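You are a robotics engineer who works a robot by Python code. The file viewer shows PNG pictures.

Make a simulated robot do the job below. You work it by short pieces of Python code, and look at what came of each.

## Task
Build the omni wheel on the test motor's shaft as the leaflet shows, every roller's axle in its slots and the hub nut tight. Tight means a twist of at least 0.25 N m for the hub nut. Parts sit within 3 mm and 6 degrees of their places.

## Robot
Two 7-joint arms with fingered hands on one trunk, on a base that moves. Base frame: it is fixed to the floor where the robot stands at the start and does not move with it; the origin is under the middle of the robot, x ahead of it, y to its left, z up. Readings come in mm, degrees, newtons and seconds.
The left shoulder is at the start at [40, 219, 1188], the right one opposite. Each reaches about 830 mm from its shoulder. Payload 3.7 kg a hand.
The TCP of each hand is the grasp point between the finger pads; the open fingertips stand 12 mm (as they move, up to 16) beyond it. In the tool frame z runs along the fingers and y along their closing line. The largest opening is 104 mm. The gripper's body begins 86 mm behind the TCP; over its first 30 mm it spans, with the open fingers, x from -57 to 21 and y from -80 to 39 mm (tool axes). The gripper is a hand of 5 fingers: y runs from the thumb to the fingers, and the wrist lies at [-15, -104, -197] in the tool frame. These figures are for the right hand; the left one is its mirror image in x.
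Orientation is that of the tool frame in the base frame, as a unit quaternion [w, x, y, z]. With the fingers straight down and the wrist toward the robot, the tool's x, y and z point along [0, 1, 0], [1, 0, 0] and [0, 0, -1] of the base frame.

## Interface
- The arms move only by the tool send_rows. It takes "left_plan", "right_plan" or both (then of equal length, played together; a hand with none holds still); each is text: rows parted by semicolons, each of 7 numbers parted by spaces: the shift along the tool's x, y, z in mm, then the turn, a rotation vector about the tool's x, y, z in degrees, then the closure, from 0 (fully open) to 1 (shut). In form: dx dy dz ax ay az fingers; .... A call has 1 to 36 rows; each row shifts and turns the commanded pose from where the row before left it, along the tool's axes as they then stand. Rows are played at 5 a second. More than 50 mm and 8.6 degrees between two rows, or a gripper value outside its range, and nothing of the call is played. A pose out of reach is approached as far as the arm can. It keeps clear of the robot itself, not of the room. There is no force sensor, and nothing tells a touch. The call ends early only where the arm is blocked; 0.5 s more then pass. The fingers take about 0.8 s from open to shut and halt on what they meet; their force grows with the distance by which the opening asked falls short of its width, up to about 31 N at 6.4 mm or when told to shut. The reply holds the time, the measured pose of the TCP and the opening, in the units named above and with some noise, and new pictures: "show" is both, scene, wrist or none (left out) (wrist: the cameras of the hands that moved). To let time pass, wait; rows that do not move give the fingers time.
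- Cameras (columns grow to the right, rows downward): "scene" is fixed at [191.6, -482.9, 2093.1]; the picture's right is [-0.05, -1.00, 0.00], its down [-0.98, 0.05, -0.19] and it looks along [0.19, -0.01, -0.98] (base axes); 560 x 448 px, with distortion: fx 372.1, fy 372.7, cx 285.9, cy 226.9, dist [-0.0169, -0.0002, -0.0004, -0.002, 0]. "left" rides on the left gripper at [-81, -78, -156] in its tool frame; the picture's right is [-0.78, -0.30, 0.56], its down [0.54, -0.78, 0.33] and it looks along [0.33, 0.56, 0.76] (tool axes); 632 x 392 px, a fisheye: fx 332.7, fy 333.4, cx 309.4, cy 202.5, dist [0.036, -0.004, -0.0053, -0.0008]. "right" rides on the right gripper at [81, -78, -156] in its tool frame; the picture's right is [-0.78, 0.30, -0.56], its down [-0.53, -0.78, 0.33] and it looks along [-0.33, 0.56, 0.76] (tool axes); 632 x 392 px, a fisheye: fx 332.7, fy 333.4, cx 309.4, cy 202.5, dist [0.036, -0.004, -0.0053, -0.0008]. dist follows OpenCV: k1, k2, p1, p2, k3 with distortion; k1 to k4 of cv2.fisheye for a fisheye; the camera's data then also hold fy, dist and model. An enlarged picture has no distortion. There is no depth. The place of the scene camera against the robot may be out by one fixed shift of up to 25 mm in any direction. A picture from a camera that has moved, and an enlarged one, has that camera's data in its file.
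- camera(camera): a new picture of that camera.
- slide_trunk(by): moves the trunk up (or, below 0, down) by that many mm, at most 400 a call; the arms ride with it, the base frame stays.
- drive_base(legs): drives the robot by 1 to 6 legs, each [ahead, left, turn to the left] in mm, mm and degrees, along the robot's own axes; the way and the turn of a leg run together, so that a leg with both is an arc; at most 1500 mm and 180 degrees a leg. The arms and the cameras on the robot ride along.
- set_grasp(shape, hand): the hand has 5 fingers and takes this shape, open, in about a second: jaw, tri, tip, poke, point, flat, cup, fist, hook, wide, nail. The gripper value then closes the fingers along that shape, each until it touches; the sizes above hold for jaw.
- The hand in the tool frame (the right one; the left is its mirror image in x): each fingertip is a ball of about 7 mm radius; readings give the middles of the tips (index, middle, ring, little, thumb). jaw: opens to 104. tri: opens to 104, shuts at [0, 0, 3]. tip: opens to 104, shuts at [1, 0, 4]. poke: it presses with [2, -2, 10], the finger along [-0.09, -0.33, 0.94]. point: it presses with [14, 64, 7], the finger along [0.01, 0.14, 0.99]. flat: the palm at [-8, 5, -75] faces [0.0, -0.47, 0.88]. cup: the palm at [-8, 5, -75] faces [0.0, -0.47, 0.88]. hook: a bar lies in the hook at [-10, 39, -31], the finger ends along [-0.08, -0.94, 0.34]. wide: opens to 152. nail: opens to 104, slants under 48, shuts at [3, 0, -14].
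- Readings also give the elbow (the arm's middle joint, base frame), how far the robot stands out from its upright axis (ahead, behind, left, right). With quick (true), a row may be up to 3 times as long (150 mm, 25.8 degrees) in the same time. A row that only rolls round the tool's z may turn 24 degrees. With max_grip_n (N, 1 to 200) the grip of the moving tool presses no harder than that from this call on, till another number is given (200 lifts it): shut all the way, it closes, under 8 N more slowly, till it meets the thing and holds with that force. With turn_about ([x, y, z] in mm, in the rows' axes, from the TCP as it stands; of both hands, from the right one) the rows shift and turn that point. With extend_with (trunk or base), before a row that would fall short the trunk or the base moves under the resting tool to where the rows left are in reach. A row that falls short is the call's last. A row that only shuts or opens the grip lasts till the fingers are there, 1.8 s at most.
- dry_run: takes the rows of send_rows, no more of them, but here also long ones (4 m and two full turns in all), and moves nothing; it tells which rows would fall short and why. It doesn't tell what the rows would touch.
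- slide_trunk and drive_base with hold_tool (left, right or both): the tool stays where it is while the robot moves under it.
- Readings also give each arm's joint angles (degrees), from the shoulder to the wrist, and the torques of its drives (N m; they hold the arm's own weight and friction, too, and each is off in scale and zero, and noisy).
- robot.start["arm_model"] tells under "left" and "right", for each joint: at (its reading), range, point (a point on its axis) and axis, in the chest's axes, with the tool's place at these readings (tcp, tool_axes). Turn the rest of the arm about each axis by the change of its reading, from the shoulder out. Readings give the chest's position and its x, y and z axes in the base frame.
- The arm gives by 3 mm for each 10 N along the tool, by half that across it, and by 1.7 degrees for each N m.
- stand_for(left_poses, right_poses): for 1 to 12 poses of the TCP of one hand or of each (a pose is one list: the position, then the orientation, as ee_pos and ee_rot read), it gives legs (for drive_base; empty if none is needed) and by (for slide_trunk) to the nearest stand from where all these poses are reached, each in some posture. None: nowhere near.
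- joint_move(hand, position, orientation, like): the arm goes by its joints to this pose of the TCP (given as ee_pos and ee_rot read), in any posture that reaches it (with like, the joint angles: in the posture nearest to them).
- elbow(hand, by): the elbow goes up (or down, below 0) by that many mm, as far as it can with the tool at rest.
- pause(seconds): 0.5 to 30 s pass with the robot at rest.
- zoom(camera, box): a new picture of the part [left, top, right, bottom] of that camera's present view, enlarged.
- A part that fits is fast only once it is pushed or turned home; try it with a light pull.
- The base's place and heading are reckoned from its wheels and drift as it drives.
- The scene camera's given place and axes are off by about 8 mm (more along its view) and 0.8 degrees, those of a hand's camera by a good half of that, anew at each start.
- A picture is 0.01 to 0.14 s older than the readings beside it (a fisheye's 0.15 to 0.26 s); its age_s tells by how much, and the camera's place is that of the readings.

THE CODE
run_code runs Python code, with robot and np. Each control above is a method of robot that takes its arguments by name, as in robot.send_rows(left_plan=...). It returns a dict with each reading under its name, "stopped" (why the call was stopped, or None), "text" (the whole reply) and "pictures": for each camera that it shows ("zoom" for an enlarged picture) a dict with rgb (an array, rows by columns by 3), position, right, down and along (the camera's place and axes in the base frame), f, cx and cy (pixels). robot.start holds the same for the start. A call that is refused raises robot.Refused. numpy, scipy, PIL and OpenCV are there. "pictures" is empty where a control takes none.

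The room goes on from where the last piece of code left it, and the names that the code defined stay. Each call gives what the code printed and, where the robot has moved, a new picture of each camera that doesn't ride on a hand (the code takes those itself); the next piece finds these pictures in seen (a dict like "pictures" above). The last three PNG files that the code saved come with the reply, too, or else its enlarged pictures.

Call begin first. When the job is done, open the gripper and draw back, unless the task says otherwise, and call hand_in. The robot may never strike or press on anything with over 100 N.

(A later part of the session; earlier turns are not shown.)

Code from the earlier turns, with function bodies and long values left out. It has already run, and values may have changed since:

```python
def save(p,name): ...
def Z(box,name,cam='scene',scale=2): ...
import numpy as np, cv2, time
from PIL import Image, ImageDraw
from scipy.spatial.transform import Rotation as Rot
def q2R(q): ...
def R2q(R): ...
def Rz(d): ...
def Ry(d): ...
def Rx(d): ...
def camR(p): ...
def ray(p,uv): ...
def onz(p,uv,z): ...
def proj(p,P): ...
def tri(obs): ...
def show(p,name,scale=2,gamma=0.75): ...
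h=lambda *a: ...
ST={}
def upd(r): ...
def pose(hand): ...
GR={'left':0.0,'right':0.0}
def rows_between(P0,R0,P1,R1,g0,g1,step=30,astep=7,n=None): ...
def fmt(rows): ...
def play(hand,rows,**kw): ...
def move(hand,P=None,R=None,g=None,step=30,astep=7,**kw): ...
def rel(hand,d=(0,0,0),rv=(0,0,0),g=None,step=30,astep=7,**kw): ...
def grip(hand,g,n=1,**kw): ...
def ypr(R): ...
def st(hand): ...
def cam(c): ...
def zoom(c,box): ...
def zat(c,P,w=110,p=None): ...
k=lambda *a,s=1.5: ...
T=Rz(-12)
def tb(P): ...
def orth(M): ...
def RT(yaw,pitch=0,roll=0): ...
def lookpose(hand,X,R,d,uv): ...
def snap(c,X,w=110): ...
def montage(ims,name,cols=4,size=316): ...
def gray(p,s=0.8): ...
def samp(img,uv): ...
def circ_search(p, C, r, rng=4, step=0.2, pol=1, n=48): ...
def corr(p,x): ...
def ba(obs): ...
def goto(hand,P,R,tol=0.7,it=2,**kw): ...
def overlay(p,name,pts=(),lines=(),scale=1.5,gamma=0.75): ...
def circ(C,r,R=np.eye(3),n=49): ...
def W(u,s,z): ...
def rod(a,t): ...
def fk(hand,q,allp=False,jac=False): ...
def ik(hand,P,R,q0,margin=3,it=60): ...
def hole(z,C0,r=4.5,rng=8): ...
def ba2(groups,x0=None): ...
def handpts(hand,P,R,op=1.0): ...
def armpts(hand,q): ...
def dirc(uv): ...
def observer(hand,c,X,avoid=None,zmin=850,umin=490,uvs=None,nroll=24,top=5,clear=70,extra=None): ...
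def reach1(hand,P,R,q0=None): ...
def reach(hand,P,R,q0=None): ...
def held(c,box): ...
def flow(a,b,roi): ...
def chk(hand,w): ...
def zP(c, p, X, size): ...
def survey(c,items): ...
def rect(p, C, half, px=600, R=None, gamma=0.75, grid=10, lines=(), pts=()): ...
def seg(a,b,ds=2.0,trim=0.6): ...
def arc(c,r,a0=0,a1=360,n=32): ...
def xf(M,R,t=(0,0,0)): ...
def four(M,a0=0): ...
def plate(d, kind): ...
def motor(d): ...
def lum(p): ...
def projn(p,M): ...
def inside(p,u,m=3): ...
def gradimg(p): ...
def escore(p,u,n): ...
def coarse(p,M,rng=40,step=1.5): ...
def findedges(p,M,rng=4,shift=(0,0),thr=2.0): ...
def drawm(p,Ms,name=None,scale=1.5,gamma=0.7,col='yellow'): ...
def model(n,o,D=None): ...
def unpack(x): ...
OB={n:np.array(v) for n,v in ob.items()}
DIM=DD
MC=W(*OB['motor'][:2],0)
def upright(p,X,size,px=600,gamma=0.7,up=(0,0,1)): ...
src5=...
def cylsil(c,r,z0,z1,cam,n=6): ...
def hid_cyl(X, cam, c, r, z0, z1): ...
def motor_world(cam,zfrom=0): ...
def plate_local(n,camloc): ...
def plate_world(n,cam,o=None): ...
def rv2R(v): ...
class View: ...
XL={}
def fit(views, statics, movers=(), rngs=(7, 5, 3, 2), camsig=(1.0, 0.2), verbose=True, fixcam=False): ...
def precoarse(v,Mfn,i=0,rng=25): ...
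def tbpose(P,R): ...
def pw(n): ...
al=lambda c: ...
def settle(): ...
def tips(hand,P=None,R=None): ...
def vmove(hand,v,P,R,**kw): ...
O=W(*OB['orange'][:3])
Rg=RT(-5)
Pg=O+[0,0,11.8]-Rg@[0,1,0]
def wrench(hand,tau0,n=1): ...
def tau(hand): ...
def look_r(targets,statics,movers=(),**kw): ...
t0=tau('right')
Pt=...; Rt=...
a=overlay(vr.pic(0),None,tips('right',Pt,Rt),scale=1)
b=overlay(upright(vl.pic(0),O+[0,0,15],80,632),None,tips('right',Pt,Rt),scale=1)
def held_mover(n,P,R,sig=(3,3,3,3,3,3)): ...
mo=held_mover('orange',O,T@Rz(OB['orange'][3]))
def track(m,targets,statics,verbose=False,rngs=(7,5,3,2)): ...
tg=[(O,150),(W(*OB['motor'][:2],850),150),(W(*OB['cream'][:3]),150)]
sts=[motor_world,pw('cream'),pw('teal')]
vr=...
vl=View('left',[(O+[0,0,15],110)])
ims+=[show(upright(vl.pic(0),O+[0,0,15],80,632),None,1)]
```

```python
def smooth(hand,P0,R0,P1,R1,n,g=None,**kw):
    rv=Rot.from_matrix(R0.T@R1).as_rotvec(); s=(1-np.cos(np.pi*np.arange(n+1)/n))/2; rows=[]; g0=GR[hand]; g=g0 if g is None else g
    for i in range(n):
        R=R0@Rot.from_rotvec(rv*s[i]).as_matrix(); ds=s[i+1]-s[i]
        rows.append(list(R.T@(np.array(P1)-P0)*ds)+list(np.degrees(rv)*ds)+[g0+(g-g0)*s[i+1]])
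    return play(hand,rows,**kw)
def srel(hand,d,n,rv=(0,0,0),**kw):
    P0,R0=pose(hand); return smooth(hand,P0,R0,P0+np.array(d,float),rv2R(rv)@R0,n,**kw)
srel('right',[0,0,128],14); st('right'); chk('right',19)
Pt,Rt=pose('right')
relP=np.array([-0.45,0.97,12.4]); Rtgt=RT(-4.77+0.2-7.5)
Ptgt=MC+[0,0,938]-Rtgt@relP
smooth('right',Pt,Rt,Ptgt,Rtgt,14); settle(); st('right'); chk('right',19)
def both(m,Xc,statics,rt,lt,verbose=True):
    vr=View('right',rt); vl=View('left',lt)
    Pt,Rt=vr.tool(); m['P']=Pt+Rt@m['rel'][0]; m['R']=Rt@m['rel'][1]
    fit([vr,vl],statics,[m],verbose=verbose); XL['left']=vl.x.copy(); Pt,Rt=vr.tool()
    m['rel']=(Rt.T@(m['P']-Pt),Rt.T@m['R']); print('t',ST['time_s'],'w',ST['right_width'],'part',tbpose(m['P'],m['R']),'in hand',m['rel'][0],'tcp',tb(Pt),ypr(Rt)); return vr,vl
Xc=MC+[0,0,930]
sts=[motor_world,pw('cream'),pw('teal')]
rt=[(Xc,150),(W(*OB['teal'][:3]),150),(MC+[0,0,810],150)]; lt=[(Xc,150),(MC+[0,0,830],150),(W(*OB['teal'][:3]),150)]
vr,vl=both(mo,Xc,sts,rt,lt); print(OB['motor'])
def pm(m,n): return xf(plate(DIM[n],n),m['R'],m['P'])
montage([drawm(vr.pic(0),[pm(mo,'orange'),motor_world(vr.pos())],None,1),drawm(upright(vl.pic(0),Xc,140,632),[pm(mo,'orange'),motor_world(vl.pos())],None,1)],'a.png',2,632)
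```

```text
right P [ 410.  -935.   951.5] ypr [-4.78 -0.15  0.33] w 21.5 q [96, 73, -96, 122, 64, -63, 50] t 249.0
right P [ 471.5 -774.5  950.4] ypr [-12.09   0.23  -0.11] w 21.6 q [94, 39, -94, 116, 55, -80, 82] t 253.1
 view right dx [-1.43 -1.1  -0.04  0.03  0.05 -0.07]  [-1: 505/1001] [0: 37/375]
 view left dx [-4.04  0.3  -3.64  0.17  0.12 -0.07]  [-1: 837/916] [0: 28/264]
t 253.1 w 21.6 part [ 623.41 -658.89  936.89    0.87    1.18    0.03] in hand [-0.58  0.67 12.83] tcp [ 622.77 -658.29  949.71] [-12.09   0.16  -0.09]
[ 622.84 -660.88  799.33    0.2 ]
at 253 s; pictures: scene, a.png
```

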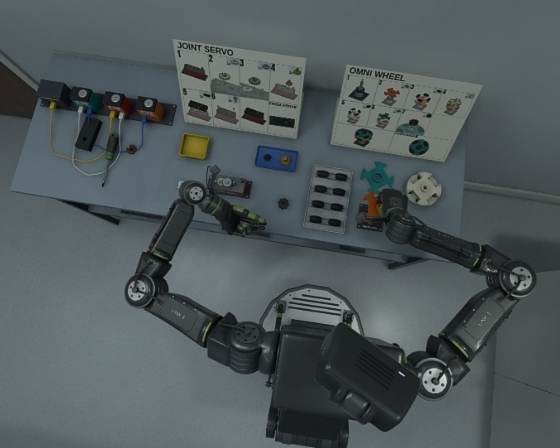

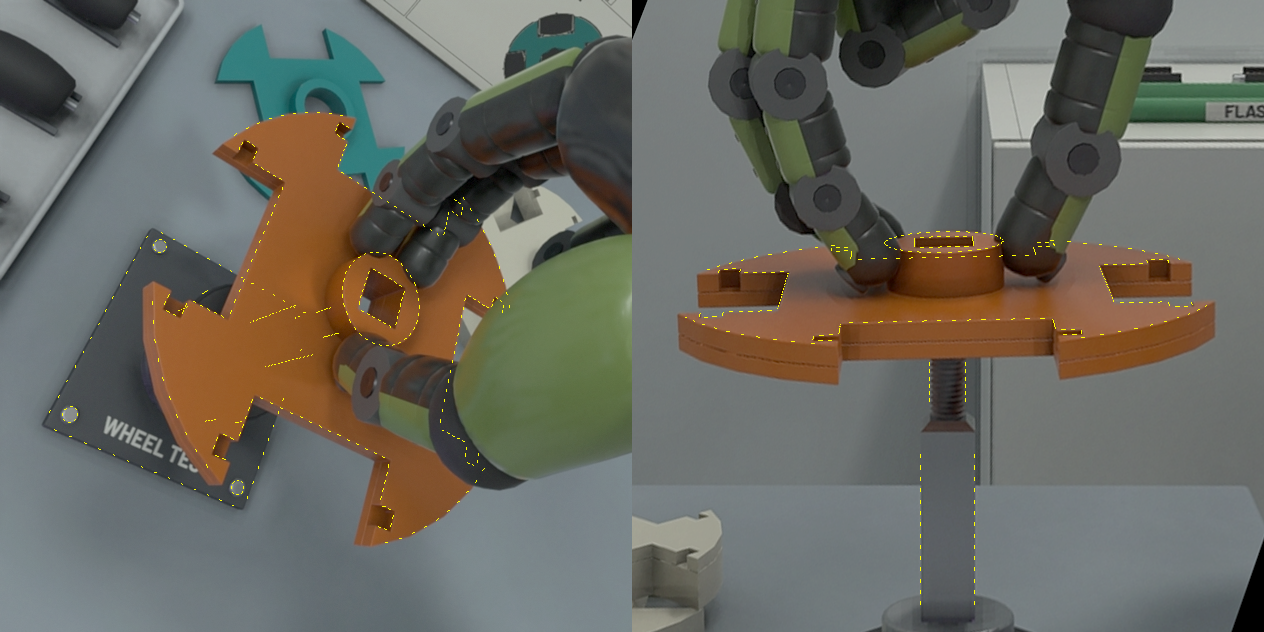

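```python
import copy
def each(m,statics,rt,lt,n=3,verbose=False,show_=True):
    res=[]
    for i in range(n):
        if i: settle()
        vr=View('right',rt); vl=View('left',lt) if lt else None
        fit([vr],statics,verbose=False); Pt,Rt=vr.tool()
        for v in ([vr,vl] if vl else [vr]):
            mm=dict(m); mm['P']=Pt+Rt@m['rel'][0]; mm['R']=Rt@m['rel'][1]
            fit([v],statics,[mm],verbose=verbose,rngs=(9,6,4,3,2))
            if v.c=='left': XL['left']=v.x.copy()
            else: Pt,Rt=v.tool(); res.append((Rt.T@(mm['P']-Pt),Rt.T@mm['R'],Pt,Rt))
            v.m=mm
            if show_: print(v.c,'t',ST['time_s'],'w',ST['right_width'],'part',tbpose(mm['P'],mm['R']),'in hand',Rt.T@(mm['P']-Pt))
    m['rel']=(np.mean([r[0] for r in res],0),orth(np.mean([r[1] for r in res],0)))
    Pt=np.mean([r[2] for r in res],0); Rt=orth(np.mean([r[3] for r in res],0))
    m['P']=Pt+Rt@m['rel'][0]; m['R']=Rt@m['rel'][1]; m['tool']=(Pt,Rt); print('mean',tbpose(m['P'],m['R']),'tcp',tb(Pt),ypr(Rt))
    return vr,vl
vr,vl=each(mo,sts,rt,lt,4,True)
```

```text
view right dx [-1.37 -0.88  0.46  0.07  0.04 -0.08]  [-1: 499/1000] [0: 290/374]
right t 253.1 w 21.6 part [ 623.66 -659.13  936.42    0.92    1.13    0.13] in hand [-0.58  0.69 12.87]
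 view left dx [-4.05  0.38 -3.69  0.17  0.12 -0.08]  [-1: 830/916] [0: 90/264]
left t 253.1 w 21.6 part [ 623.37 -658.47  937.02    0.83    1.2    -0.01] in hand [ 0.08  0.4  12.27]
 view right dx [-1.28 -0.64  0.68  0.12  0.04 -0.07]  [-1: 493/1000] [0: 307/374]
right t 253.6 w 21.6 part [ 623.72 -659.32  936.26    0.94    1.1     0.16] in hand [-0.58  0.67 12.86]
 view left dx [-3.95  0.48 -3.85  0.17  0.11 -0.09]  [-1: 835/918] [0: 52/264]
left t 253.6 w 21.6 part [ 623.5  -658.67  937.12    0.91    1.25   -0.07] in hand [ 0.07  0.44 11.99]
 view right dx [-1.06 -0.28  0.92  0.17  0.   -0.07]  [-1: 483/1001] [0: 312/374]
right t 254.1 w 21.4 part [ 623.74 -659.51  936.04    0.98    1.07    0.19] in hand [-0.61  0.67 12.86]
 view left dx [-3.95  0.47 -3.82  0.17  0.11 -0.08]  [-1: 834/917] [0: 46/264]
left t 254.1 w 21.4 part [ 623.47 -658.55  937.12    0.91    1.24   -0.08] in hand [ 0.35  0.39 11.78]
 view right dx [-1.28 -0.75  0.8   0.1   0.03 -0.09]  [-1: 486/1000] [0: 66/373]
right t 254.7 w 21.2 part [ 623.84 -659.15  936.09   -1.93    0.21   -0.75] in hand [-0.5   0.71 12.95]
 view left dx [-3.95  0.46 -3.81  0.17  0.11 -0.08]  [-1: 832/917] [0: 41/262]
left t 254.7 w 21.2 part [ 623.47 -658.48  937.     -2.07    0.36   -0.95] in hand [ 0.17  0.34 12.04]
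mean [ 623.74 -659.28  936.2     0.23    0.88   -0.07] tcp [ 623.08 -658.7   949.09] [-12.03   0.11  -0.05]
at 255 s; pictures: scene, 449_zoom.png, 450_zoom.png, 451_zoom.png
```

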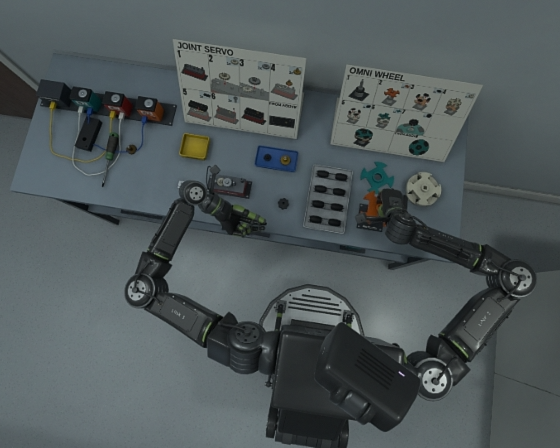

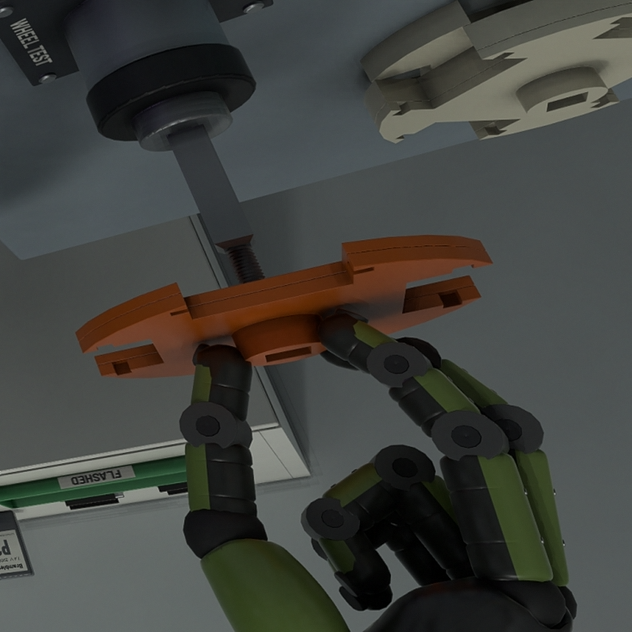

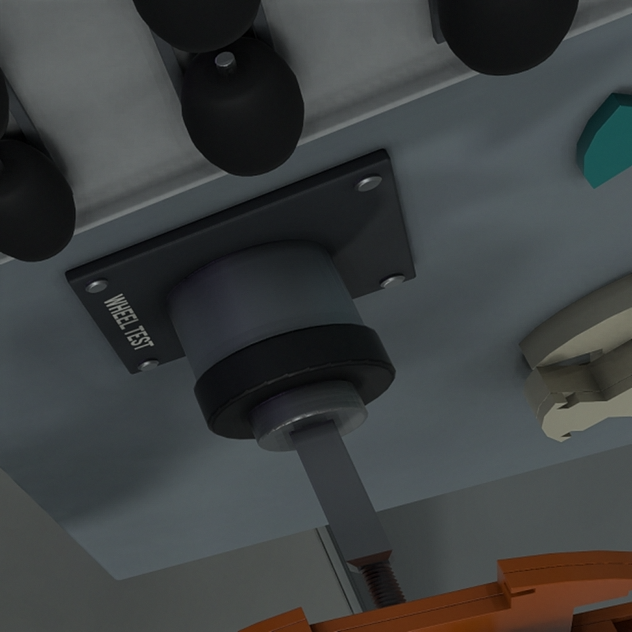

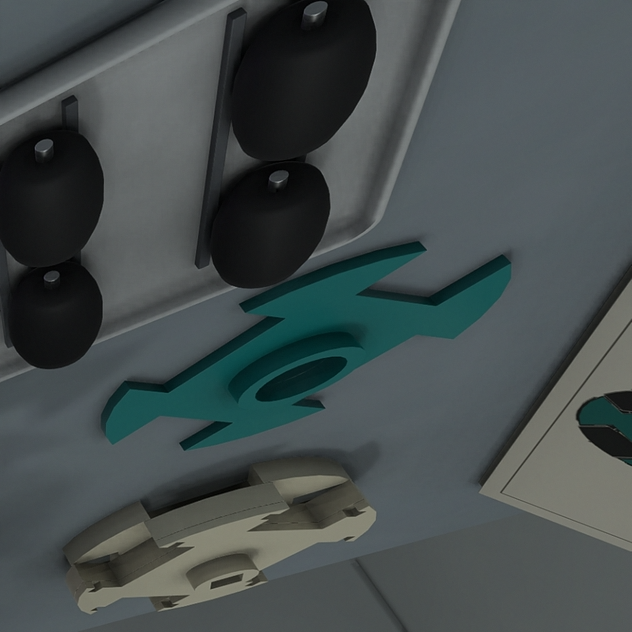

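```python
rel('right',T@np.array([-0.7,-1.85,0])); srel('right',[0,0,-21],4); settle(); chk('right',18)
Xc=MC+[0,0,912]; rt=[(Xc,150),(W(*OB['teal'][:3]),150),(MC+[0,0,810],150)]; lt=[(Xc,150),(MC+[0,0,830],150),(W(*OB['teal'][:3]),150)]
vr,vl=each(mo,sts,rt,lt,1)
t0=tau('right')
montage([drawm(vr.pic(0),[pm(mo,'orange')],None,1),show(upright(vl.pic(0),Xc,100,632),None,1)],'a.png',2,632)
```

```text
right t 256.9 w 21.8 part [ 623.16 -662.9   915.24    0.82    0.59   -0.65] in hand [-1.06  0.53 12.77]
left t 256.9 w 21.8 part [ 623.04 -662.28  915.8     0.77    0.58   -1.  ] in hand [-0.43  0.41 12.21]
mean [ 623.16 -662.9   915.24    0.82    0.59   -0.65] tcp [ 622.61 -661.83  928.01] [-12.    -0.11  -0.05]
at 257 s; pictures: scene, a.png
```

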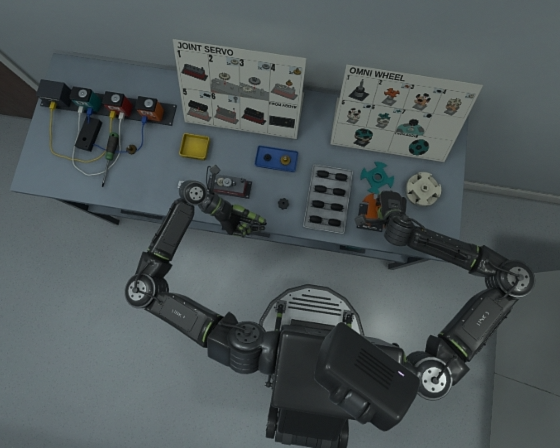

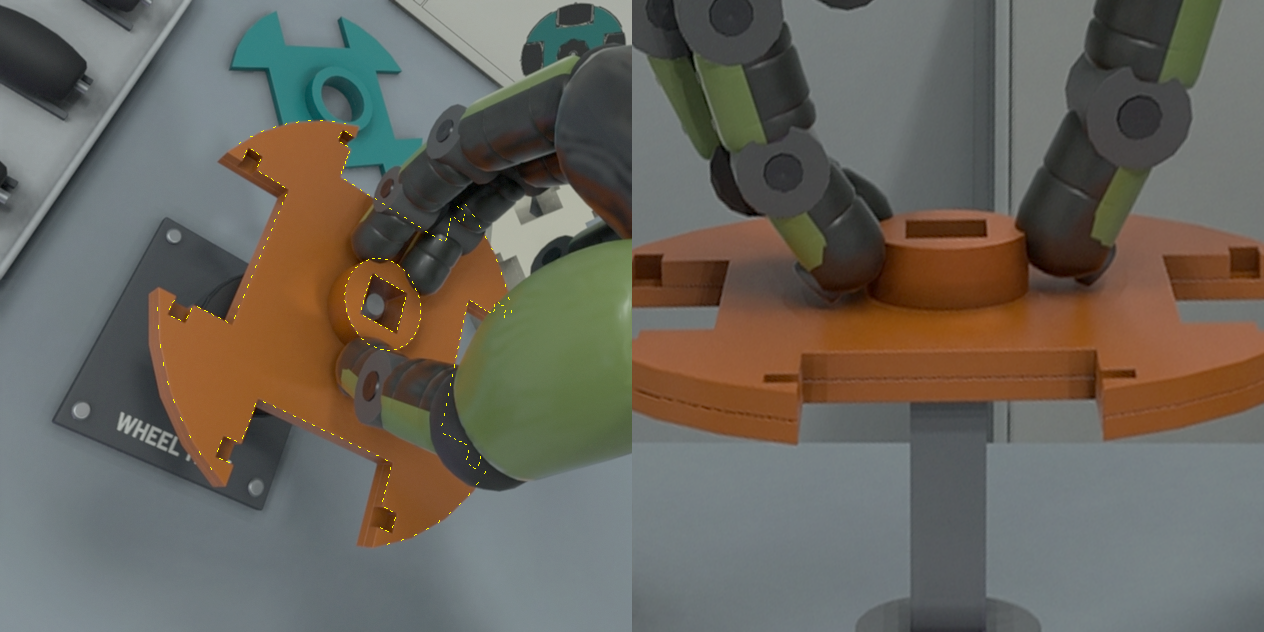

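```python
rel('right',T@np.array([-0.2,1.2,0])); rel('right',[0,0,-8],step=2); settle()
print(wrench('right',t0))
vr,vl=each(mo,sts,rt,lt,1)
montage([drawm(vr.pic(0),[pm(mo,'orange')],None,1),show(upright(vl.pic(0),Xc,100,632),None,1)],'a.png',2,500)
```

```text
[-0.32  0.32 -0.19]
right t 259.0 w 21.3 part [ 622.91 -661.2   906.87    0.23    0.24   -0.34] in hand [-0.89  0.63 12.98]
left t 259.0 w 21.3 part [ 622.71 -661.18  907.15    0.2     0.26   -0.53] in hand [-0.87  0.43 12.7 ]
mean [ 622.91 -661.2   906.87    0.23    0.24   -0.34] tcp [ 622.29 -660.27  919.85] [-12.08   0.02  -0.18]
at 259 s; pictures: scene, a.png
```

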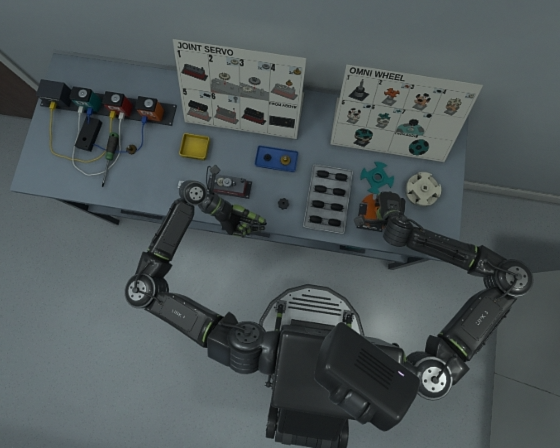

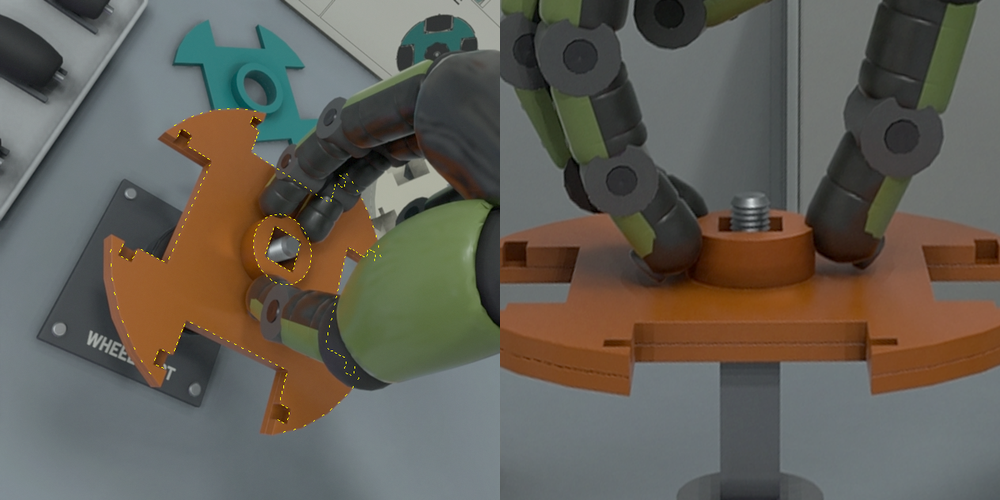

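```python
for d in [12,12,10,3,1.5,1.5,1,1]:
    rel('right',[0,0,-d],step=4); settle(); F=wrench('right',t0); print(tb(pose('right')[0]),F,ST['right_width'])
    if F[2]>3: break
Xc=MC+[0,0,875]; rt=[(Xc,150),(W(*OB['teal'][:3]),150),(MC+[0,0,810],150)]; lt=[(Xc,150),(MC+[0,0,830],150),(W(*OB['teal'][:3]),150)]
vr,vl=each(mo,sts,rt,lt,1)
montage([drawm(vr.pic(0),[pm(mo,'orange')],None,1),show(upright(vl.pic(0),Xc,140,632),None,1)],'a.png',2,600)
```

```text
[ 621.93 -661.04  909.3 ] [-0.04  0.57 -1.47] 21.3
[ 622.07 -661.72  897.5 ] [ 0.52  0.57 -1.09] 21.3
[ 620.37 -660.45  887.2 ] [ 0.96  0.28 -1.21] 21.3
[ 621.93 -661.55  884.8 ] [ 0.83  0.16 -0.94] 21.3
[ 620.69 -662.43  881.6 ] [0.29 0.89 0.47] 20.6
[ 620.65 -662.23  881.5 ] [ 0.   -1.12  3.86] 19.7
right t 266.2 w 19.7 part [ 623.83 -661.38  867.74   -0.12   -0.17    0.03] in hand [-0.59  0.91 13.  ]
left t 266.2 w 19.7 part [ 623.15 -660.36  868.89   -0.37   -0.03   -0.19] in hand [ 0.43  0.24 11.86]
mean [ 623.83 -661.38  867.74   -0.12   -0.17    0.03] tcp [ 622.89 -660.77  880.75] [-11.93  -0.11  -0.09]
at 266 s; pictures: scene, a.png
```

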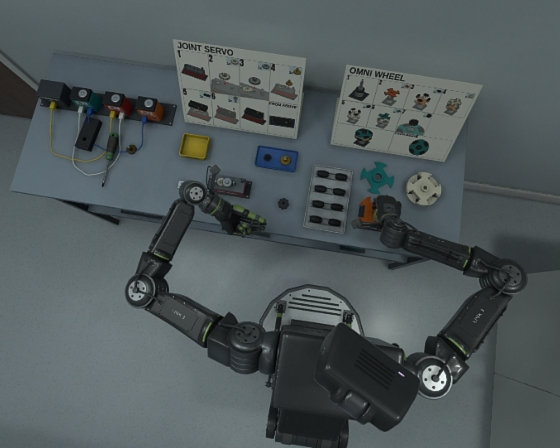

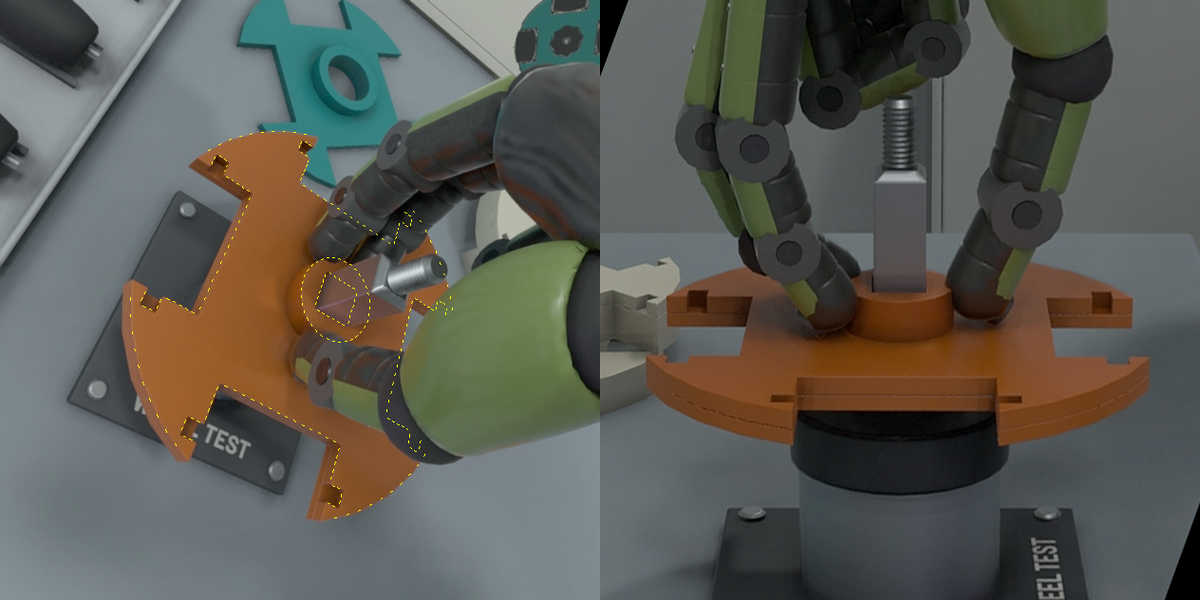

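```python
rel('right',[0,0,-1.5]); settle(); print(wrench('right',t0),tb(pose('right')[0]))
rel('right',[0,0,3.5]); grip('right',0.62,n=5); settle()
srel('right',[0,0,85],7); settle(); st('right')
move('right',W(600,-720,985),RT(-12),g=0.7); settle()
mo['P']=MC+[0,0,868]; mo['R']=T@Rz(0)
vr=View('right',[(mo['P'],150),(W(*OB['teal'][:3]),150),(W(*OB['cream'][:3]),150),(W(640,-540,815),130),(W(720,-540,815),130)]); vl=View('left',[(mo['P'],150),(MC+[0,0,830],150),(W(*OB['teal'][:3]),150)])
fit([vr,vl],sts,[mo]); print(tbpose(mo['P'],mo['R']),mo['sd']); XL['left']=vl.x.copy()
montage([drawm(vr.pic(0),[pm(mo,'orange')],None,1),show(vr.pic(3),None,1)],'a.png',2,632)
```

```text
[-1.02 -0.74  6.25] [ 620.77 -662.31  881.2 ]
right P [ 470.1 -775.5  968.6] ypr [-12.09  -0.02  -0.16] w 39.1 q [96, 40, -93, 116, 58, -81, 81] t 272.4
 view right dx [-0.3  -0.55  0.05 -0.01  0.02  0.13]  [-1: 582/795] [0: 117/315]
 view left dx [-4.03  0.37 -3.66  0.16  0.13 -0.06]  [-1: 759/868] [0: 114/520]
[ 623.09 -660.66  868.76    0.59   -0.05   -0.15] [0.03 0.05 0.06 0.04 0.04 0.03]
at 274 s; pictures: scene, a.png
```

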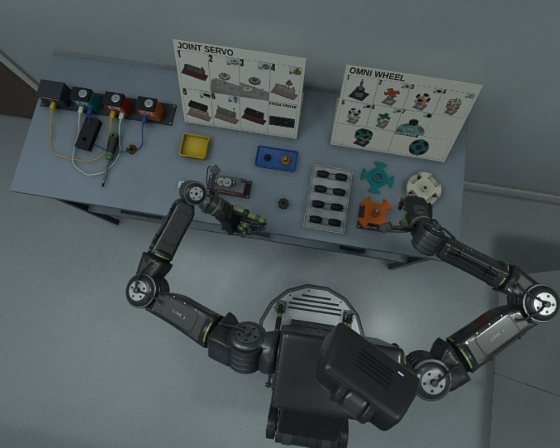

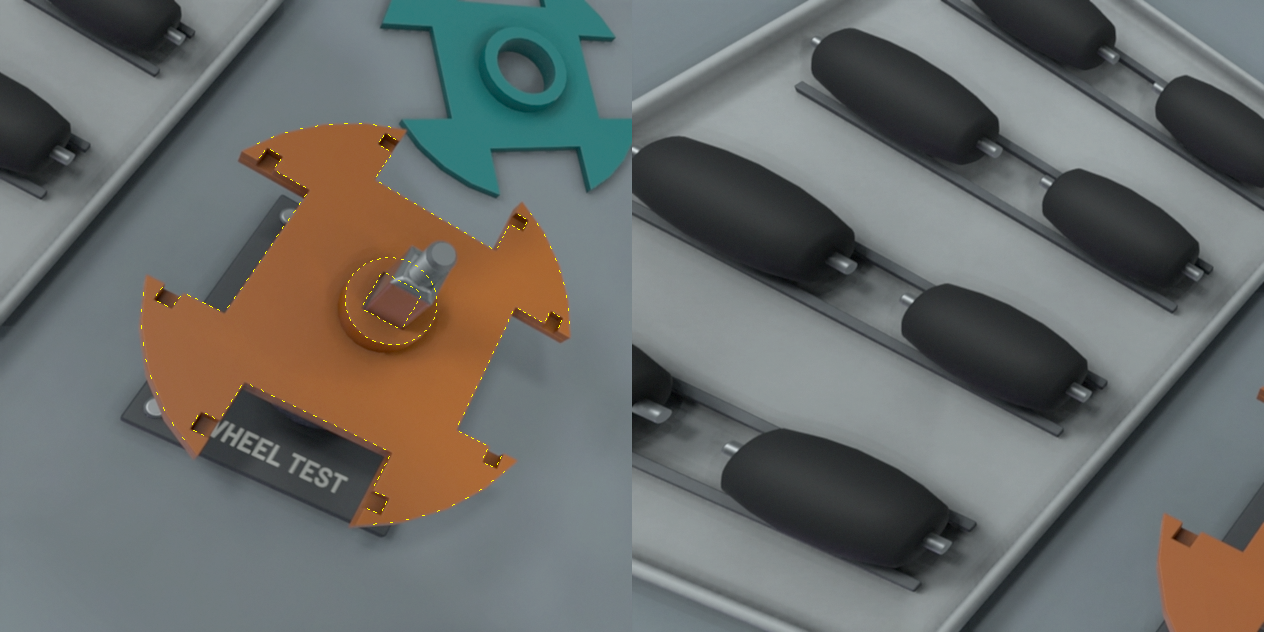

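```python
src5=src5.replace("    for j,m in enumerate(movers): m['P'],m['R']=mp(x,j); m['sd']=sd[6*nv+6*j:6*nv+6*j+6]\n    if verbose:","    RAW=raw(x); new=[mp(x,j) for j in range(nm)]\n    for j,m in enumerate(movers):\n        m['P'],m['R']=new[j]; m['sd']=sd[6*nv+6*j:6*nv+6*j+6]; m['inl']=[sum((np.abs(e)<1).sum() for e,E_ in zip(RAW,E) if E_[0]==i and E_[2]==j) for i in range(nv)]\n    if verbose:").replace("zip(raw(x),E) if E_[0]==i and E_[2]==j]\n                if ee","zip(RAW,E) if E_[0]==i and E_[2]==j]\n                if ee")
_XL=dict(XL); exec(src5); XL.update(_XL)
OB['orange']=tbpose(mo['P'],mo['R'])[:4]; print(OB['orange'])
RV=[]
for Pt,a in [((590,-620,975),(-12,0,0)),((640,-560,975),(-12,0,-20)),((690,-640,975),(50,0,0))]:
    move('right',W(*Pt),RT(*a)); settle(); st('right')
    v=View('right',[(W(600,-505,815),135),(W(715,-505,815),135),(W(*OB['orange'][:3]),150),(W(*OB['teal'][:3]),150)])
    fit([v],sts+[pw('orange')]); RV.append(v)
montage([rect(RV[1].pic(0),W(600,-505,815),65,630),rect(RV[1].pic(1),W(715,-505,815),65,630)],'a.png',2,630)
```

```text
[ 623.09 -660.66  868.76    0.59]
right P [ 449.9 -727.7  973.1] ypr [-12.18   0.07  -0.09] w 32.0 q [98, 33, -91, 119, 60, -88, 88] t 275.8
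 view right dx [-0.07  1.13  0.17 -0.15  0.05  0.06]  [-1: 581/760]
right P [ 508.4 -682.7  976.4] ypr [-12.09  -0.17 -20.13] w 32.0 q [101, 8, -97, 93, 61, -98, 77] t 277.4
 view right dx [-1.47 -1.65 -0.63 -0.02  0.1   0.  ]  [-1: 666/843]
right P [ 542.2 -768.5  975.5] ypr [50.48 -0.03  0.25] w 32.0 q [89, 36, -81, 83, 98, -62, -17] t 280.2
 view right dx [-0.65 -0.69 -0.84  0.05  0.12 -0.03]  [-1: 509/682]
at 280 s; pictures: scene, a.png
```

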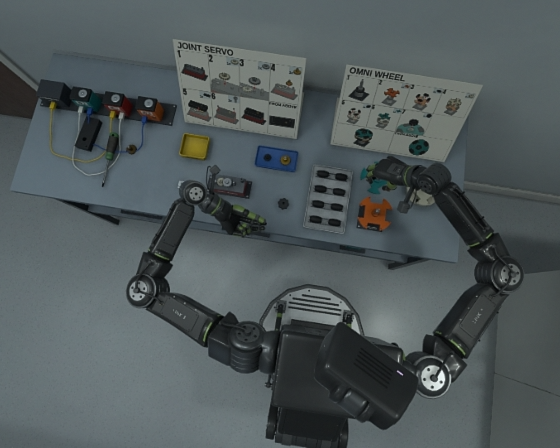

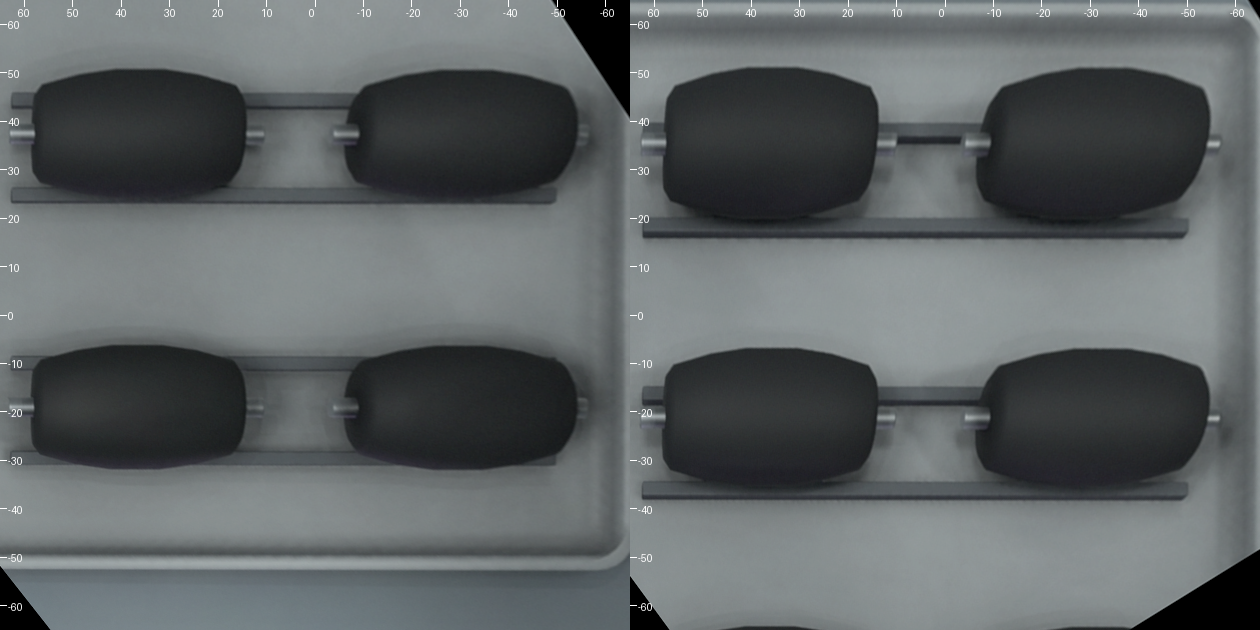

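```python
src6=r'''
def roller_local(c,d=None):
    # axis along local y; c: camera in the local frame
    d=d or DIM['roller']; L=d['L']; out=[]
    rad=lambda y: d['r0']-(d['r0']-d['r1'])*(np.abs(y)/L)**d.get('p',2)
    def sil(y,r,dr):
        rho=np.hypot(c[0],c[2]); ph0=np.arctan2(c[2],c[0]); cs=(r+dr*(c[1]-y))/rho
        ok=np.abs(cs)<0.98; res=[]
        for s in(1,-1):
            ph=ph0+s*np.arccos(np.clip(cs,-1,1)); X=np.c_[r*np.cos(ph),y,r*np.sin(ph)]; t=np.c_[dr*np.cos(ph),np.ones_like(y),dr*np.sin(ph)]
            res.append(np.c_[X,t/np.linalg.norm(t,axis=1,keepdims=True)][ok])
        return res
    y=np.linspace(-L+1.2,L-1.2,22); out+=sil(y,rad(y),(rad(y+.05)-rad(y-.05))/.1)
    th=np.linspace(0,2*np.pi,36,endpoint=False); e=np.c_[np.cos(th),0*th,np.sin(th)]; tg=np.c_[-np.sin(th),0*th,np.cos(th)]
    A=[]
    for s in(1,-1):
        X=e*d['r1']+[0,s*L,0]; sl=(rad(L-.1)-rad(L))/.1; nside=e+[0,s*sl,0]
        fs=((c-X)*nside).sum(1)/np.linalg.norm(c-X,axis=1); fe=(c[1]-s*L)*s>0
        out.append(np.c_[X,tg][(fs<-.15) if fe else (fs>.15)])
        y=s*np.linspace(L+.9,d['La']-.6,5); A+=sil(y,0*y+d['ra'],0*y)
        X=e[::3]*d['ra']+[0,s*d['La'],0]; fs=((c-X)*e[::3]).sum(1)/np.linalg.norm(c-X,axis=1); fe=(c[1]-s*d['La'])*s>0
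        A.append(np.c_[X,tg[::3]][(fs<-.2) if fe else (fs>.2)])
    A=np.vstack(A); dirs=c-A[:,:3]; dirs/=np.linalg.norm(dirs,axis=1,keepdims=True)
    S=A[:,None,:3]+np.arange(0.5,45,.7)[None,:,None]*dirs[:,None]
    hid=((np.abs(S[...,1])<L+.3)&(np.hypot(S[...,0],S[...,2])<rad(S[...,1])+.3)).any(1)
    return np.vstack(out+[A[~hid]])
def roller_mover(P,R,sig=(3,3,3,4,0.01,4)): return dict(fn=roller_local,P=np.array(P,float),R=np.array(R),sig=np.array(sig,float))
def rm(m,c): return xf(roller_local(m['R'].T@(c-m['P'])),m['R'],m['P'])
def rinfo(m):
    a=T.T@m['R'][:,1]; return np.r_[tb(m['P']),np.degrees(np.arctan2(-a[0],a[1])),np.degrees(np.arcsin(a[2]))]
'''
exec(src6)
DIM['roller']=dict(L=21,r0=12.4,r1=8.7,La=26,ra=1.75,p=2)
ROL=[roller_mover(W(u,s,815),T) for u in (581,637.5,694,750.5) for s in (-535,-469)]
for m in ROL:
    fit(RV,[],[m],verbose=False,fixcam=True,rngs=(9,6,4,3)); print(rinfo(m),m['inl'])
# refine dims
keys=['L','r0','r1','La','ra','p']
for it in range(3):
    E=[]
    for v in RV:
        for i in (0,1):
            p=v.pic(i)
            for m in ROL:
                M=rm(m,p['position']); U,N,ok=findedges(p,M,3); E.append((p,m,U,N,ok,len(M)))
    def f(x):
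        d=dict(zip(keys,x)); out=[]
        for p,m,U,N,ok,n0 in E:
            M=xf(roller_local(m['R'].T@(p['position']-m['P']),d),m['R'],m['P'])
            e=((proj(p,M[:,:3])-U)*N).sum(1) if len(M)==n0 else np.zeros(n0); out.append(e[ok])
        return np.concatenate(out)
    x=np.array([DIM['roller'][k_] for k_ in keys],float); e=f(x); J=np.array([(f(x+1e-4*np.eye(6)[a])-e)/1e-4 for a in range(6)]).T; J[np.abs(J).max(1)>50]=0
    w=1/(1+e**2); x-=np.linalg.solve(J.T@(J*w[:,None])+np.eye(6),J.T@(w*e)); DIM['roller']=dict(zip(keys,x)); print(x,np.median(np.abs(e)))
    for m in ROL: fit(RV,[],[m],verbose=False,fixcam=True,rngs=(3,2))
for m in ROL: print(rinfo(m),m['inl'])
montage([drawm(RV[j].pic(0),[rm(m,RV[j].pos()) for m in ROL],None,1) for j in (1,2)],'a.png',2,632)
```

```text
[ 581.07 -534.39  815.39    0.02    0.49] [np.int64(74), np.int64(47), np.int64(51)]
[ 581.24 -468.    814.73   -0.08    0.2 ] [np.int64(37), np.int64(53), np.int64(25)]
[ 637.61 -534.51  815.14    0.23    0.53] [np.int64(108), np.int64(86), np.int64(99)]
[ 637.95 -468.09  814.7    -0.42   -0.18] [np.int64(97), np.int64(102), np.int64(85)]
[ 693.57 -534.69  815.52    0.41    0.32] [np.int64(98), np.int64(48), np.int64(74)]
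[ 694.19 -468.21  814.92   -0.14   -0.11] [np.int64(69), np.int64(94), np.int64(28)]
[ 750.64 -534.86  814.92    0.12    0.05] [np.int64(73), np.int64(77), np.int64(44)]
[ 750.39 -468.38  814.84    0.42   -0.85] [np.int64(41), np.int64(53), np.int64(29)]
[20.9  12.49  8.7  26.03  1.78  2.26] 0.8480722341096774
[20.86 12.55  8.67 26.06  1.8   2.43] 0.5961132903696535
[20.83 12.63  8.64 26.07  1.84  2.56] 0.6099081755131917
[ 580.92 -534.33  815.23    0.18    0.59] [np.int64(79), np.int64(67), np.int64(112)]
[ 581.07 -467.94  815.01   -0.02    0.37] [np.int64(64), np.int64(73), np.int64(59)]
[ 637.33 -534.48  815.09   -0.03   -0.15] [np.int64(120), np.int64(107), np.int64(165)]
[ 637.54 -468.08  814.95    0.12    0.03] [np.int64(106), np.int64(125), np.int64(91)]
[ 693.6  -534.65  815.2    -0.06   -0.15] [np.int64(119), np.int64(101), np.int64(142)]
[ 693.85 -468.2   815.08    0.51    0.5 ] [np.int64(99), np.int64(110), np.int64(54)]
[ 750.16 -534.81  815.01    0.33    0.46] [np.int64(84), np.int64(104), np.int64(64)]
[ 750.21 -468.4   815.12   -0.      0.09] [np.int64(79), np.int64(80), np.int64(55)]
at 280 s; pictures: a.png
```

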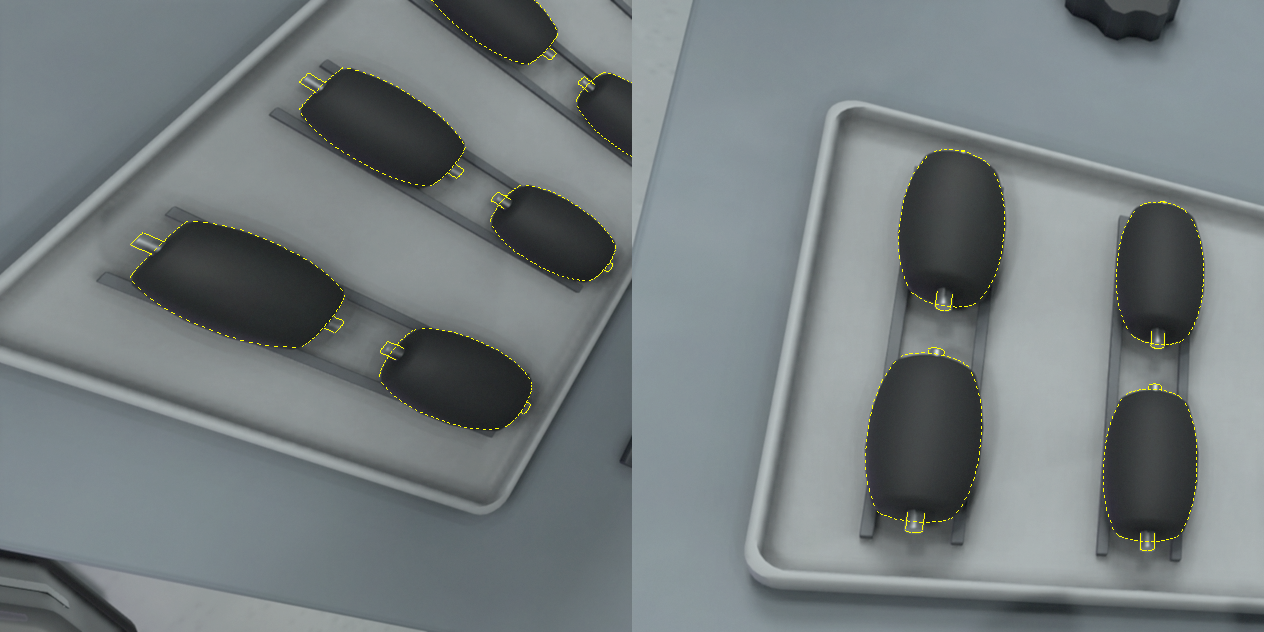

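```python
src6=src6.replace("rad=lambda y: d['r0']-(d['r0']-d['r1'])*(np.abs(y)/L)**d.get('p',2)","rad=lambda y: np.interp(np.abs(y),np.linspace(0,L,8),[d['r0']]+[d['k%d'%i] for i in range(1,7)]+[d['r1']])")
exec(src6)
d=DIM['roller']
for i in range(1,7): d['k%d'%i]=d['r0']-(d['r0']-d['r1'])*(i/7)**d['p']
keys=['L','r0','r1','La','ra']+['k%d'%i for i in range(1,7)]; nk=len(keys)
for it in range(4):
    E=[]
    for v in RV:
        for i in (0,1):
            p=v.pic(i)
            for m in ROL:
                M=rm(m,p['position']); U,N,ok=findedges(p,M,2.5); E.append((p,m,U,N,ok,len(M)))
    x=np.array([DIM['roller'][k_] for k_ in keys],float); e=f(x); J=np.array([(f(x+1e-4*np.eye(nk)[a])-e)/1e-4 for a in range(nk)]).T; J[np.abs(J).max(1)>50]=0
    w=1/(1+e**2); x-=np.linalg.solve(J.T@(J*w[:,None])+np.eye(nk),J.T@(w*e)); DIM['roller']=dict(zip(keys,x)); print(x,np.median(np.abs(e)))
    for m in ROL: fit(RV,[],[m],verbose=False,fixcam=True,rngs=(3,2))
print([rinfo(m) for m in ROL])
# tray rim
for nm,a,b in [('near rim',(0,W(549,-505,812)),None)]: pass
def pocketpose(ang,z,th,thumb_in):
    # ang: pocket direction, table frame
    C=MC+[0,0,z]+T@Rz(ang)@[49.3,0,0]
    yaw=ang-12 if thumb_in else ang-12+180; yaw=(yaw+110)%360-110
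    R=RT(yaw,th if thumb_in else -th); return C-R@[0,0,3],R,yaw
def pathik(P1,R1,P0=None,R0=None,q=None,n=12):
    if P0 is None: P0,R0=pose('right'); q=ST['right_joint angles']
    rv=Rot.from_matrix(R0.T@R1).as_rotvec(); worst=0
    for s in np.arange(1,n+1)/n:
        q,e=reach1('right',P0+(P1-P0)*s,R0@Rot.from_rotvec(rv*s).as_matrix(),q); worst=max(worst,e)
    return q,worst
Pp,Rp=W(637,-534,900),RT(-12); qp,e=pathik(Pp,Rp); print(qp,e)
for m in ROL: print(tb(m['P']),pathik(m['P'],Rp,Pp,Rp,qp))
for ang,z in [(0,867),(90,867),(180,867),(270,867),(45,894),(135,894),(225,894),(315,894)]:
    for ti in (True,False):
        P,R,yaw=pocketpose(ang,z,28,ti); q,e=pathik(P,R,Pp,Rp,qp); print(ang,ti,yaw,q.round(),round(e,1))
montage([show(upright(RV[0].pic(0),W(580,-534,815),80,500),None,1),show(upright(vl.pic(0),MC+[0,0,868],130,500),None,1)],'a.png',2,500)
```

```text
[20.87 12.7   8.39 26.06  1.92 12.73 12.61 12.17 11.75 10.94 10.24] 0.604339215545749
[20.92 12.71  8.21 26.06  1.97 12.74 12.62 12.15 11.74 10.94 10.26] 0.4975764834381617
[20.96 12.71  8.09 26.06  2.   12.75 12.63 12.15 11.74 10.94 10.26] 0.44620153452974287
[20.98 12.71  8.03 26.06  2.02 12.75 12.64 12.14 11.74 10.95 10.25] 0.3995228943208688
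[array([ 580.9 , -534.38,  815.11,   -0.21,    0.03]), array([ 581.17, -467.95,  815.15,   -0.44,    0.2 ]), array([ 637.25, -534.52,  815.22,   -0.08,   -0.03]), array([ 637.55, -468.11,  815.27,   -0.58,    0.23]), array([ 693.58, -534.67,  815.3 ,   -0.04,    0.27]), array([ 693.79, -468.24,  815.31,   -0.07,    0.4 ]), array([ 750.05, -534.83,  815.27,    0.14,    0.45]), array([ 750.13, -468.41,  815.35,    0.05,    0.12])]
[ 87.62  16.5  -94.69  99.42  49.7  -82.37  88.35] 0.021368785866470324
[ 580.9  -534.38  815.11] (array([  78.91,   16.24, -102.04,  106.6 ,   37.99,  -83.26,   99.95]), np.float64(0.11980719988811214))
[ 581.17 -467.95  815.15] (array([  78.47,    4.33, -101.21,   96.13,   39.99,  -84.47,  100.49]), np.float64(0.14278772093780423))
[ 637.25 -534.52  815.22] (array([  79.53,   15.18, -100.5 ,   95.07,   40.53,  -76.01,   91.92]), np.float64(0.07679238041893476))
[ 637.55 -468.11  815.27] (array([ 79.03,   3.47, -99.9 ,  84.54,  42.02, -77.15,  92.26]), np.float64(0.13013686473459035))
[ 693.58 -534.67  815.3 ] (array([ 79.73,  12.3 , -99.07,  81.46,  43.79, -69.  ,  83.17]), np.float64(0.1534875048802843))
[ 693.79 -468.24  815.31] (array([ 79.1 ,   0.54, -98.58,  70.16,  44.93, -69.78,  82.95]), np.float64(0.18988711174651607))
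[ 750.05 -534.83  815.27] (array([ 79.45,   7.11, -97.48,  64.38,  48.25, -61.88,  72.53]), np.float64(0.010824991723306733))
[ 750.13 -468.41  815.35] (array([ 78.6 ,  -5.39, -96.86,  50.8 ,  49.26, -61.83,  70.95]), np.float64(0.03209740019897148))
0 True -12 [ 85.  25. -90.  74.  79. -81.  50.] 0.0
0 False 168 [  82.   -6. -144.    5.  148. -112.  169.] 137.6
90 True 78 [ 88.  20. -96.  79.  94. -75. -30.] 0.0
90 False -102 [  96.  -20. -138.   54.   99. -112.  153.] 10.5
180 True 168 [  11.  -20.   -7.  117.  -24. -112.  169.] 108.7
180 False -12 [  80.   39. -115.  134.   -1.  -94.  110.] 0.0
270 True -102 [  75.   38.  -78.   95.   74. -101.  146.] 0.0
270 False 78 [ 65.  51. -77.  77. 144. -62. -89.] 0.2
45 True 33 [ 89.  20. -91.  72.  88. -79.   8.] 0.0
45 False 213 [  96.  -20. -144.   33.  126. -112.  169.] 84.8
135 True 123 [ 93.  24. -98.  92. 101. -80. -68.] 0.0
135 False -57 [ 102.   -2. -124.  106.   63. -112.  153.] 0.0
225 True 213 [  62.   36.  -55.   94.   74. -112.  169.] 74.8
225 False 33 [  82.   70. -106.  124.   18.  -13.   61.] 0.1
315 True -57 [ 84.  33. -85.  84.  76. -93.  96.] 0.0
315 False 123 [  84.   15. -112.   21.  161. -112. -123.] 24.3
at 280 s; pictures: a.png
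```

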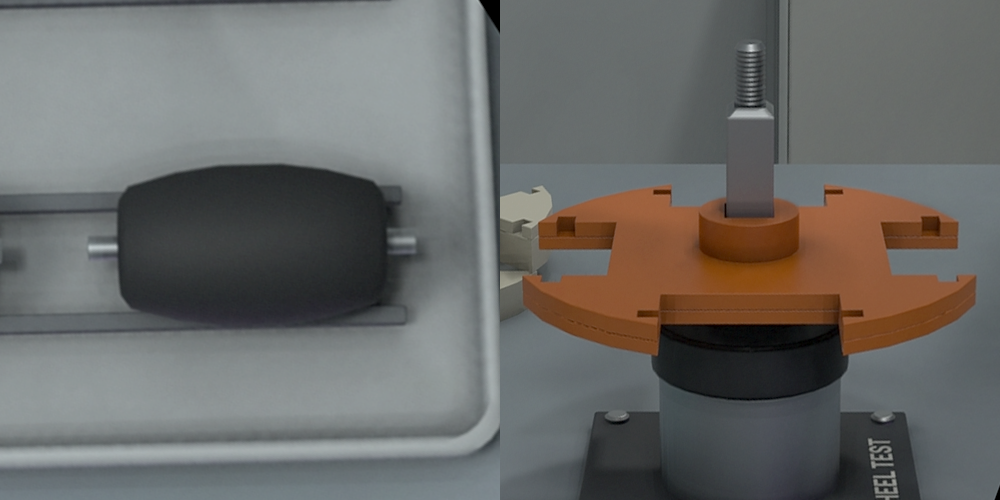

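```python
DIM['roller']['ra']=1.8
RP=[m['P'].copy() for m in ROL]; LEFT=set(range(8))
def ro_static(i): return lambda c: xf(roller_local(T.T@(c-RP[i])),T,RP[i])
def tiny(): Image.new('RGB',(8,8)).save('t.png')
def locate_tray(i):
    v=View('right',[(RP[i],120),(RP[i]+T@[30,50,0],150)])
    S=[ro_static(j) for j in LEFT]
    best=None; x0=v.x.copy(); precoarse(v,ro_static(i),0,15); fit([v],S,verbose=False,camsig=(1.0,0.12)); return v
def pick_roller(i,gmax=5):
    C=RP[i]; R=RT(-12); 
    P0,R0=pose('right')
    move('right',C+[0,0,150],R,g=0.66) if P0[2]>945 else None
    move('right',C+[0,0,32],R,g=0.66,step=25); settle()
    v=locate_tray(i); Pt,Rt=v.tool(); print('hover',tb(Pt)-tb(C),ypr(Rt),'dx',v.x-v.x0,ST['right_width'])
    vmove('right',v,C+[0,0,4.2],R,step=7); settle()
    v=locate_tray(i); Pt,Rt=v.tool(); e=tb(Pt)-tb(C)-[0,0,4.2]; print('down',e,ypr(Rt),'dx',v.x-v.x0)
    if np.abs(e).max()>0.8:
        vmove('right',v,C+[0,0,4.2],R); settle(); v=locate_tray(i); Pt,Rt=v.tool(); print('down',tb(Pt)-tb(C)-[0,0,4.2],ypr(Rt))
    return v
v=pick_roller(2); Pt,Rt=v.tool()
vl=View('left',[(RP[2],100)])
montage([overlay(v.pic(0),None,tips('right',Pt,Rt),scale=1),overlay(upright(vl.pic(0),RP[2]+[0,0,10],100,632),None,tips('right',Pt,Rt),scale=1)],'a.png',2,632)
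```

```text
hover [ 1.02  3.29 30.76] [-11.99  -0.05  -0.16] dx [-2.31 -2.37  0.4  -0.02 -0.03  0.14] 35.6
down [-0.69 -0.64 -0.46] [-12.     0.04   0.24] dx [-3.01 -2.68  0.36  0.02 -0.02  0.06]
at 286 s; pictures: scene, a.png
```

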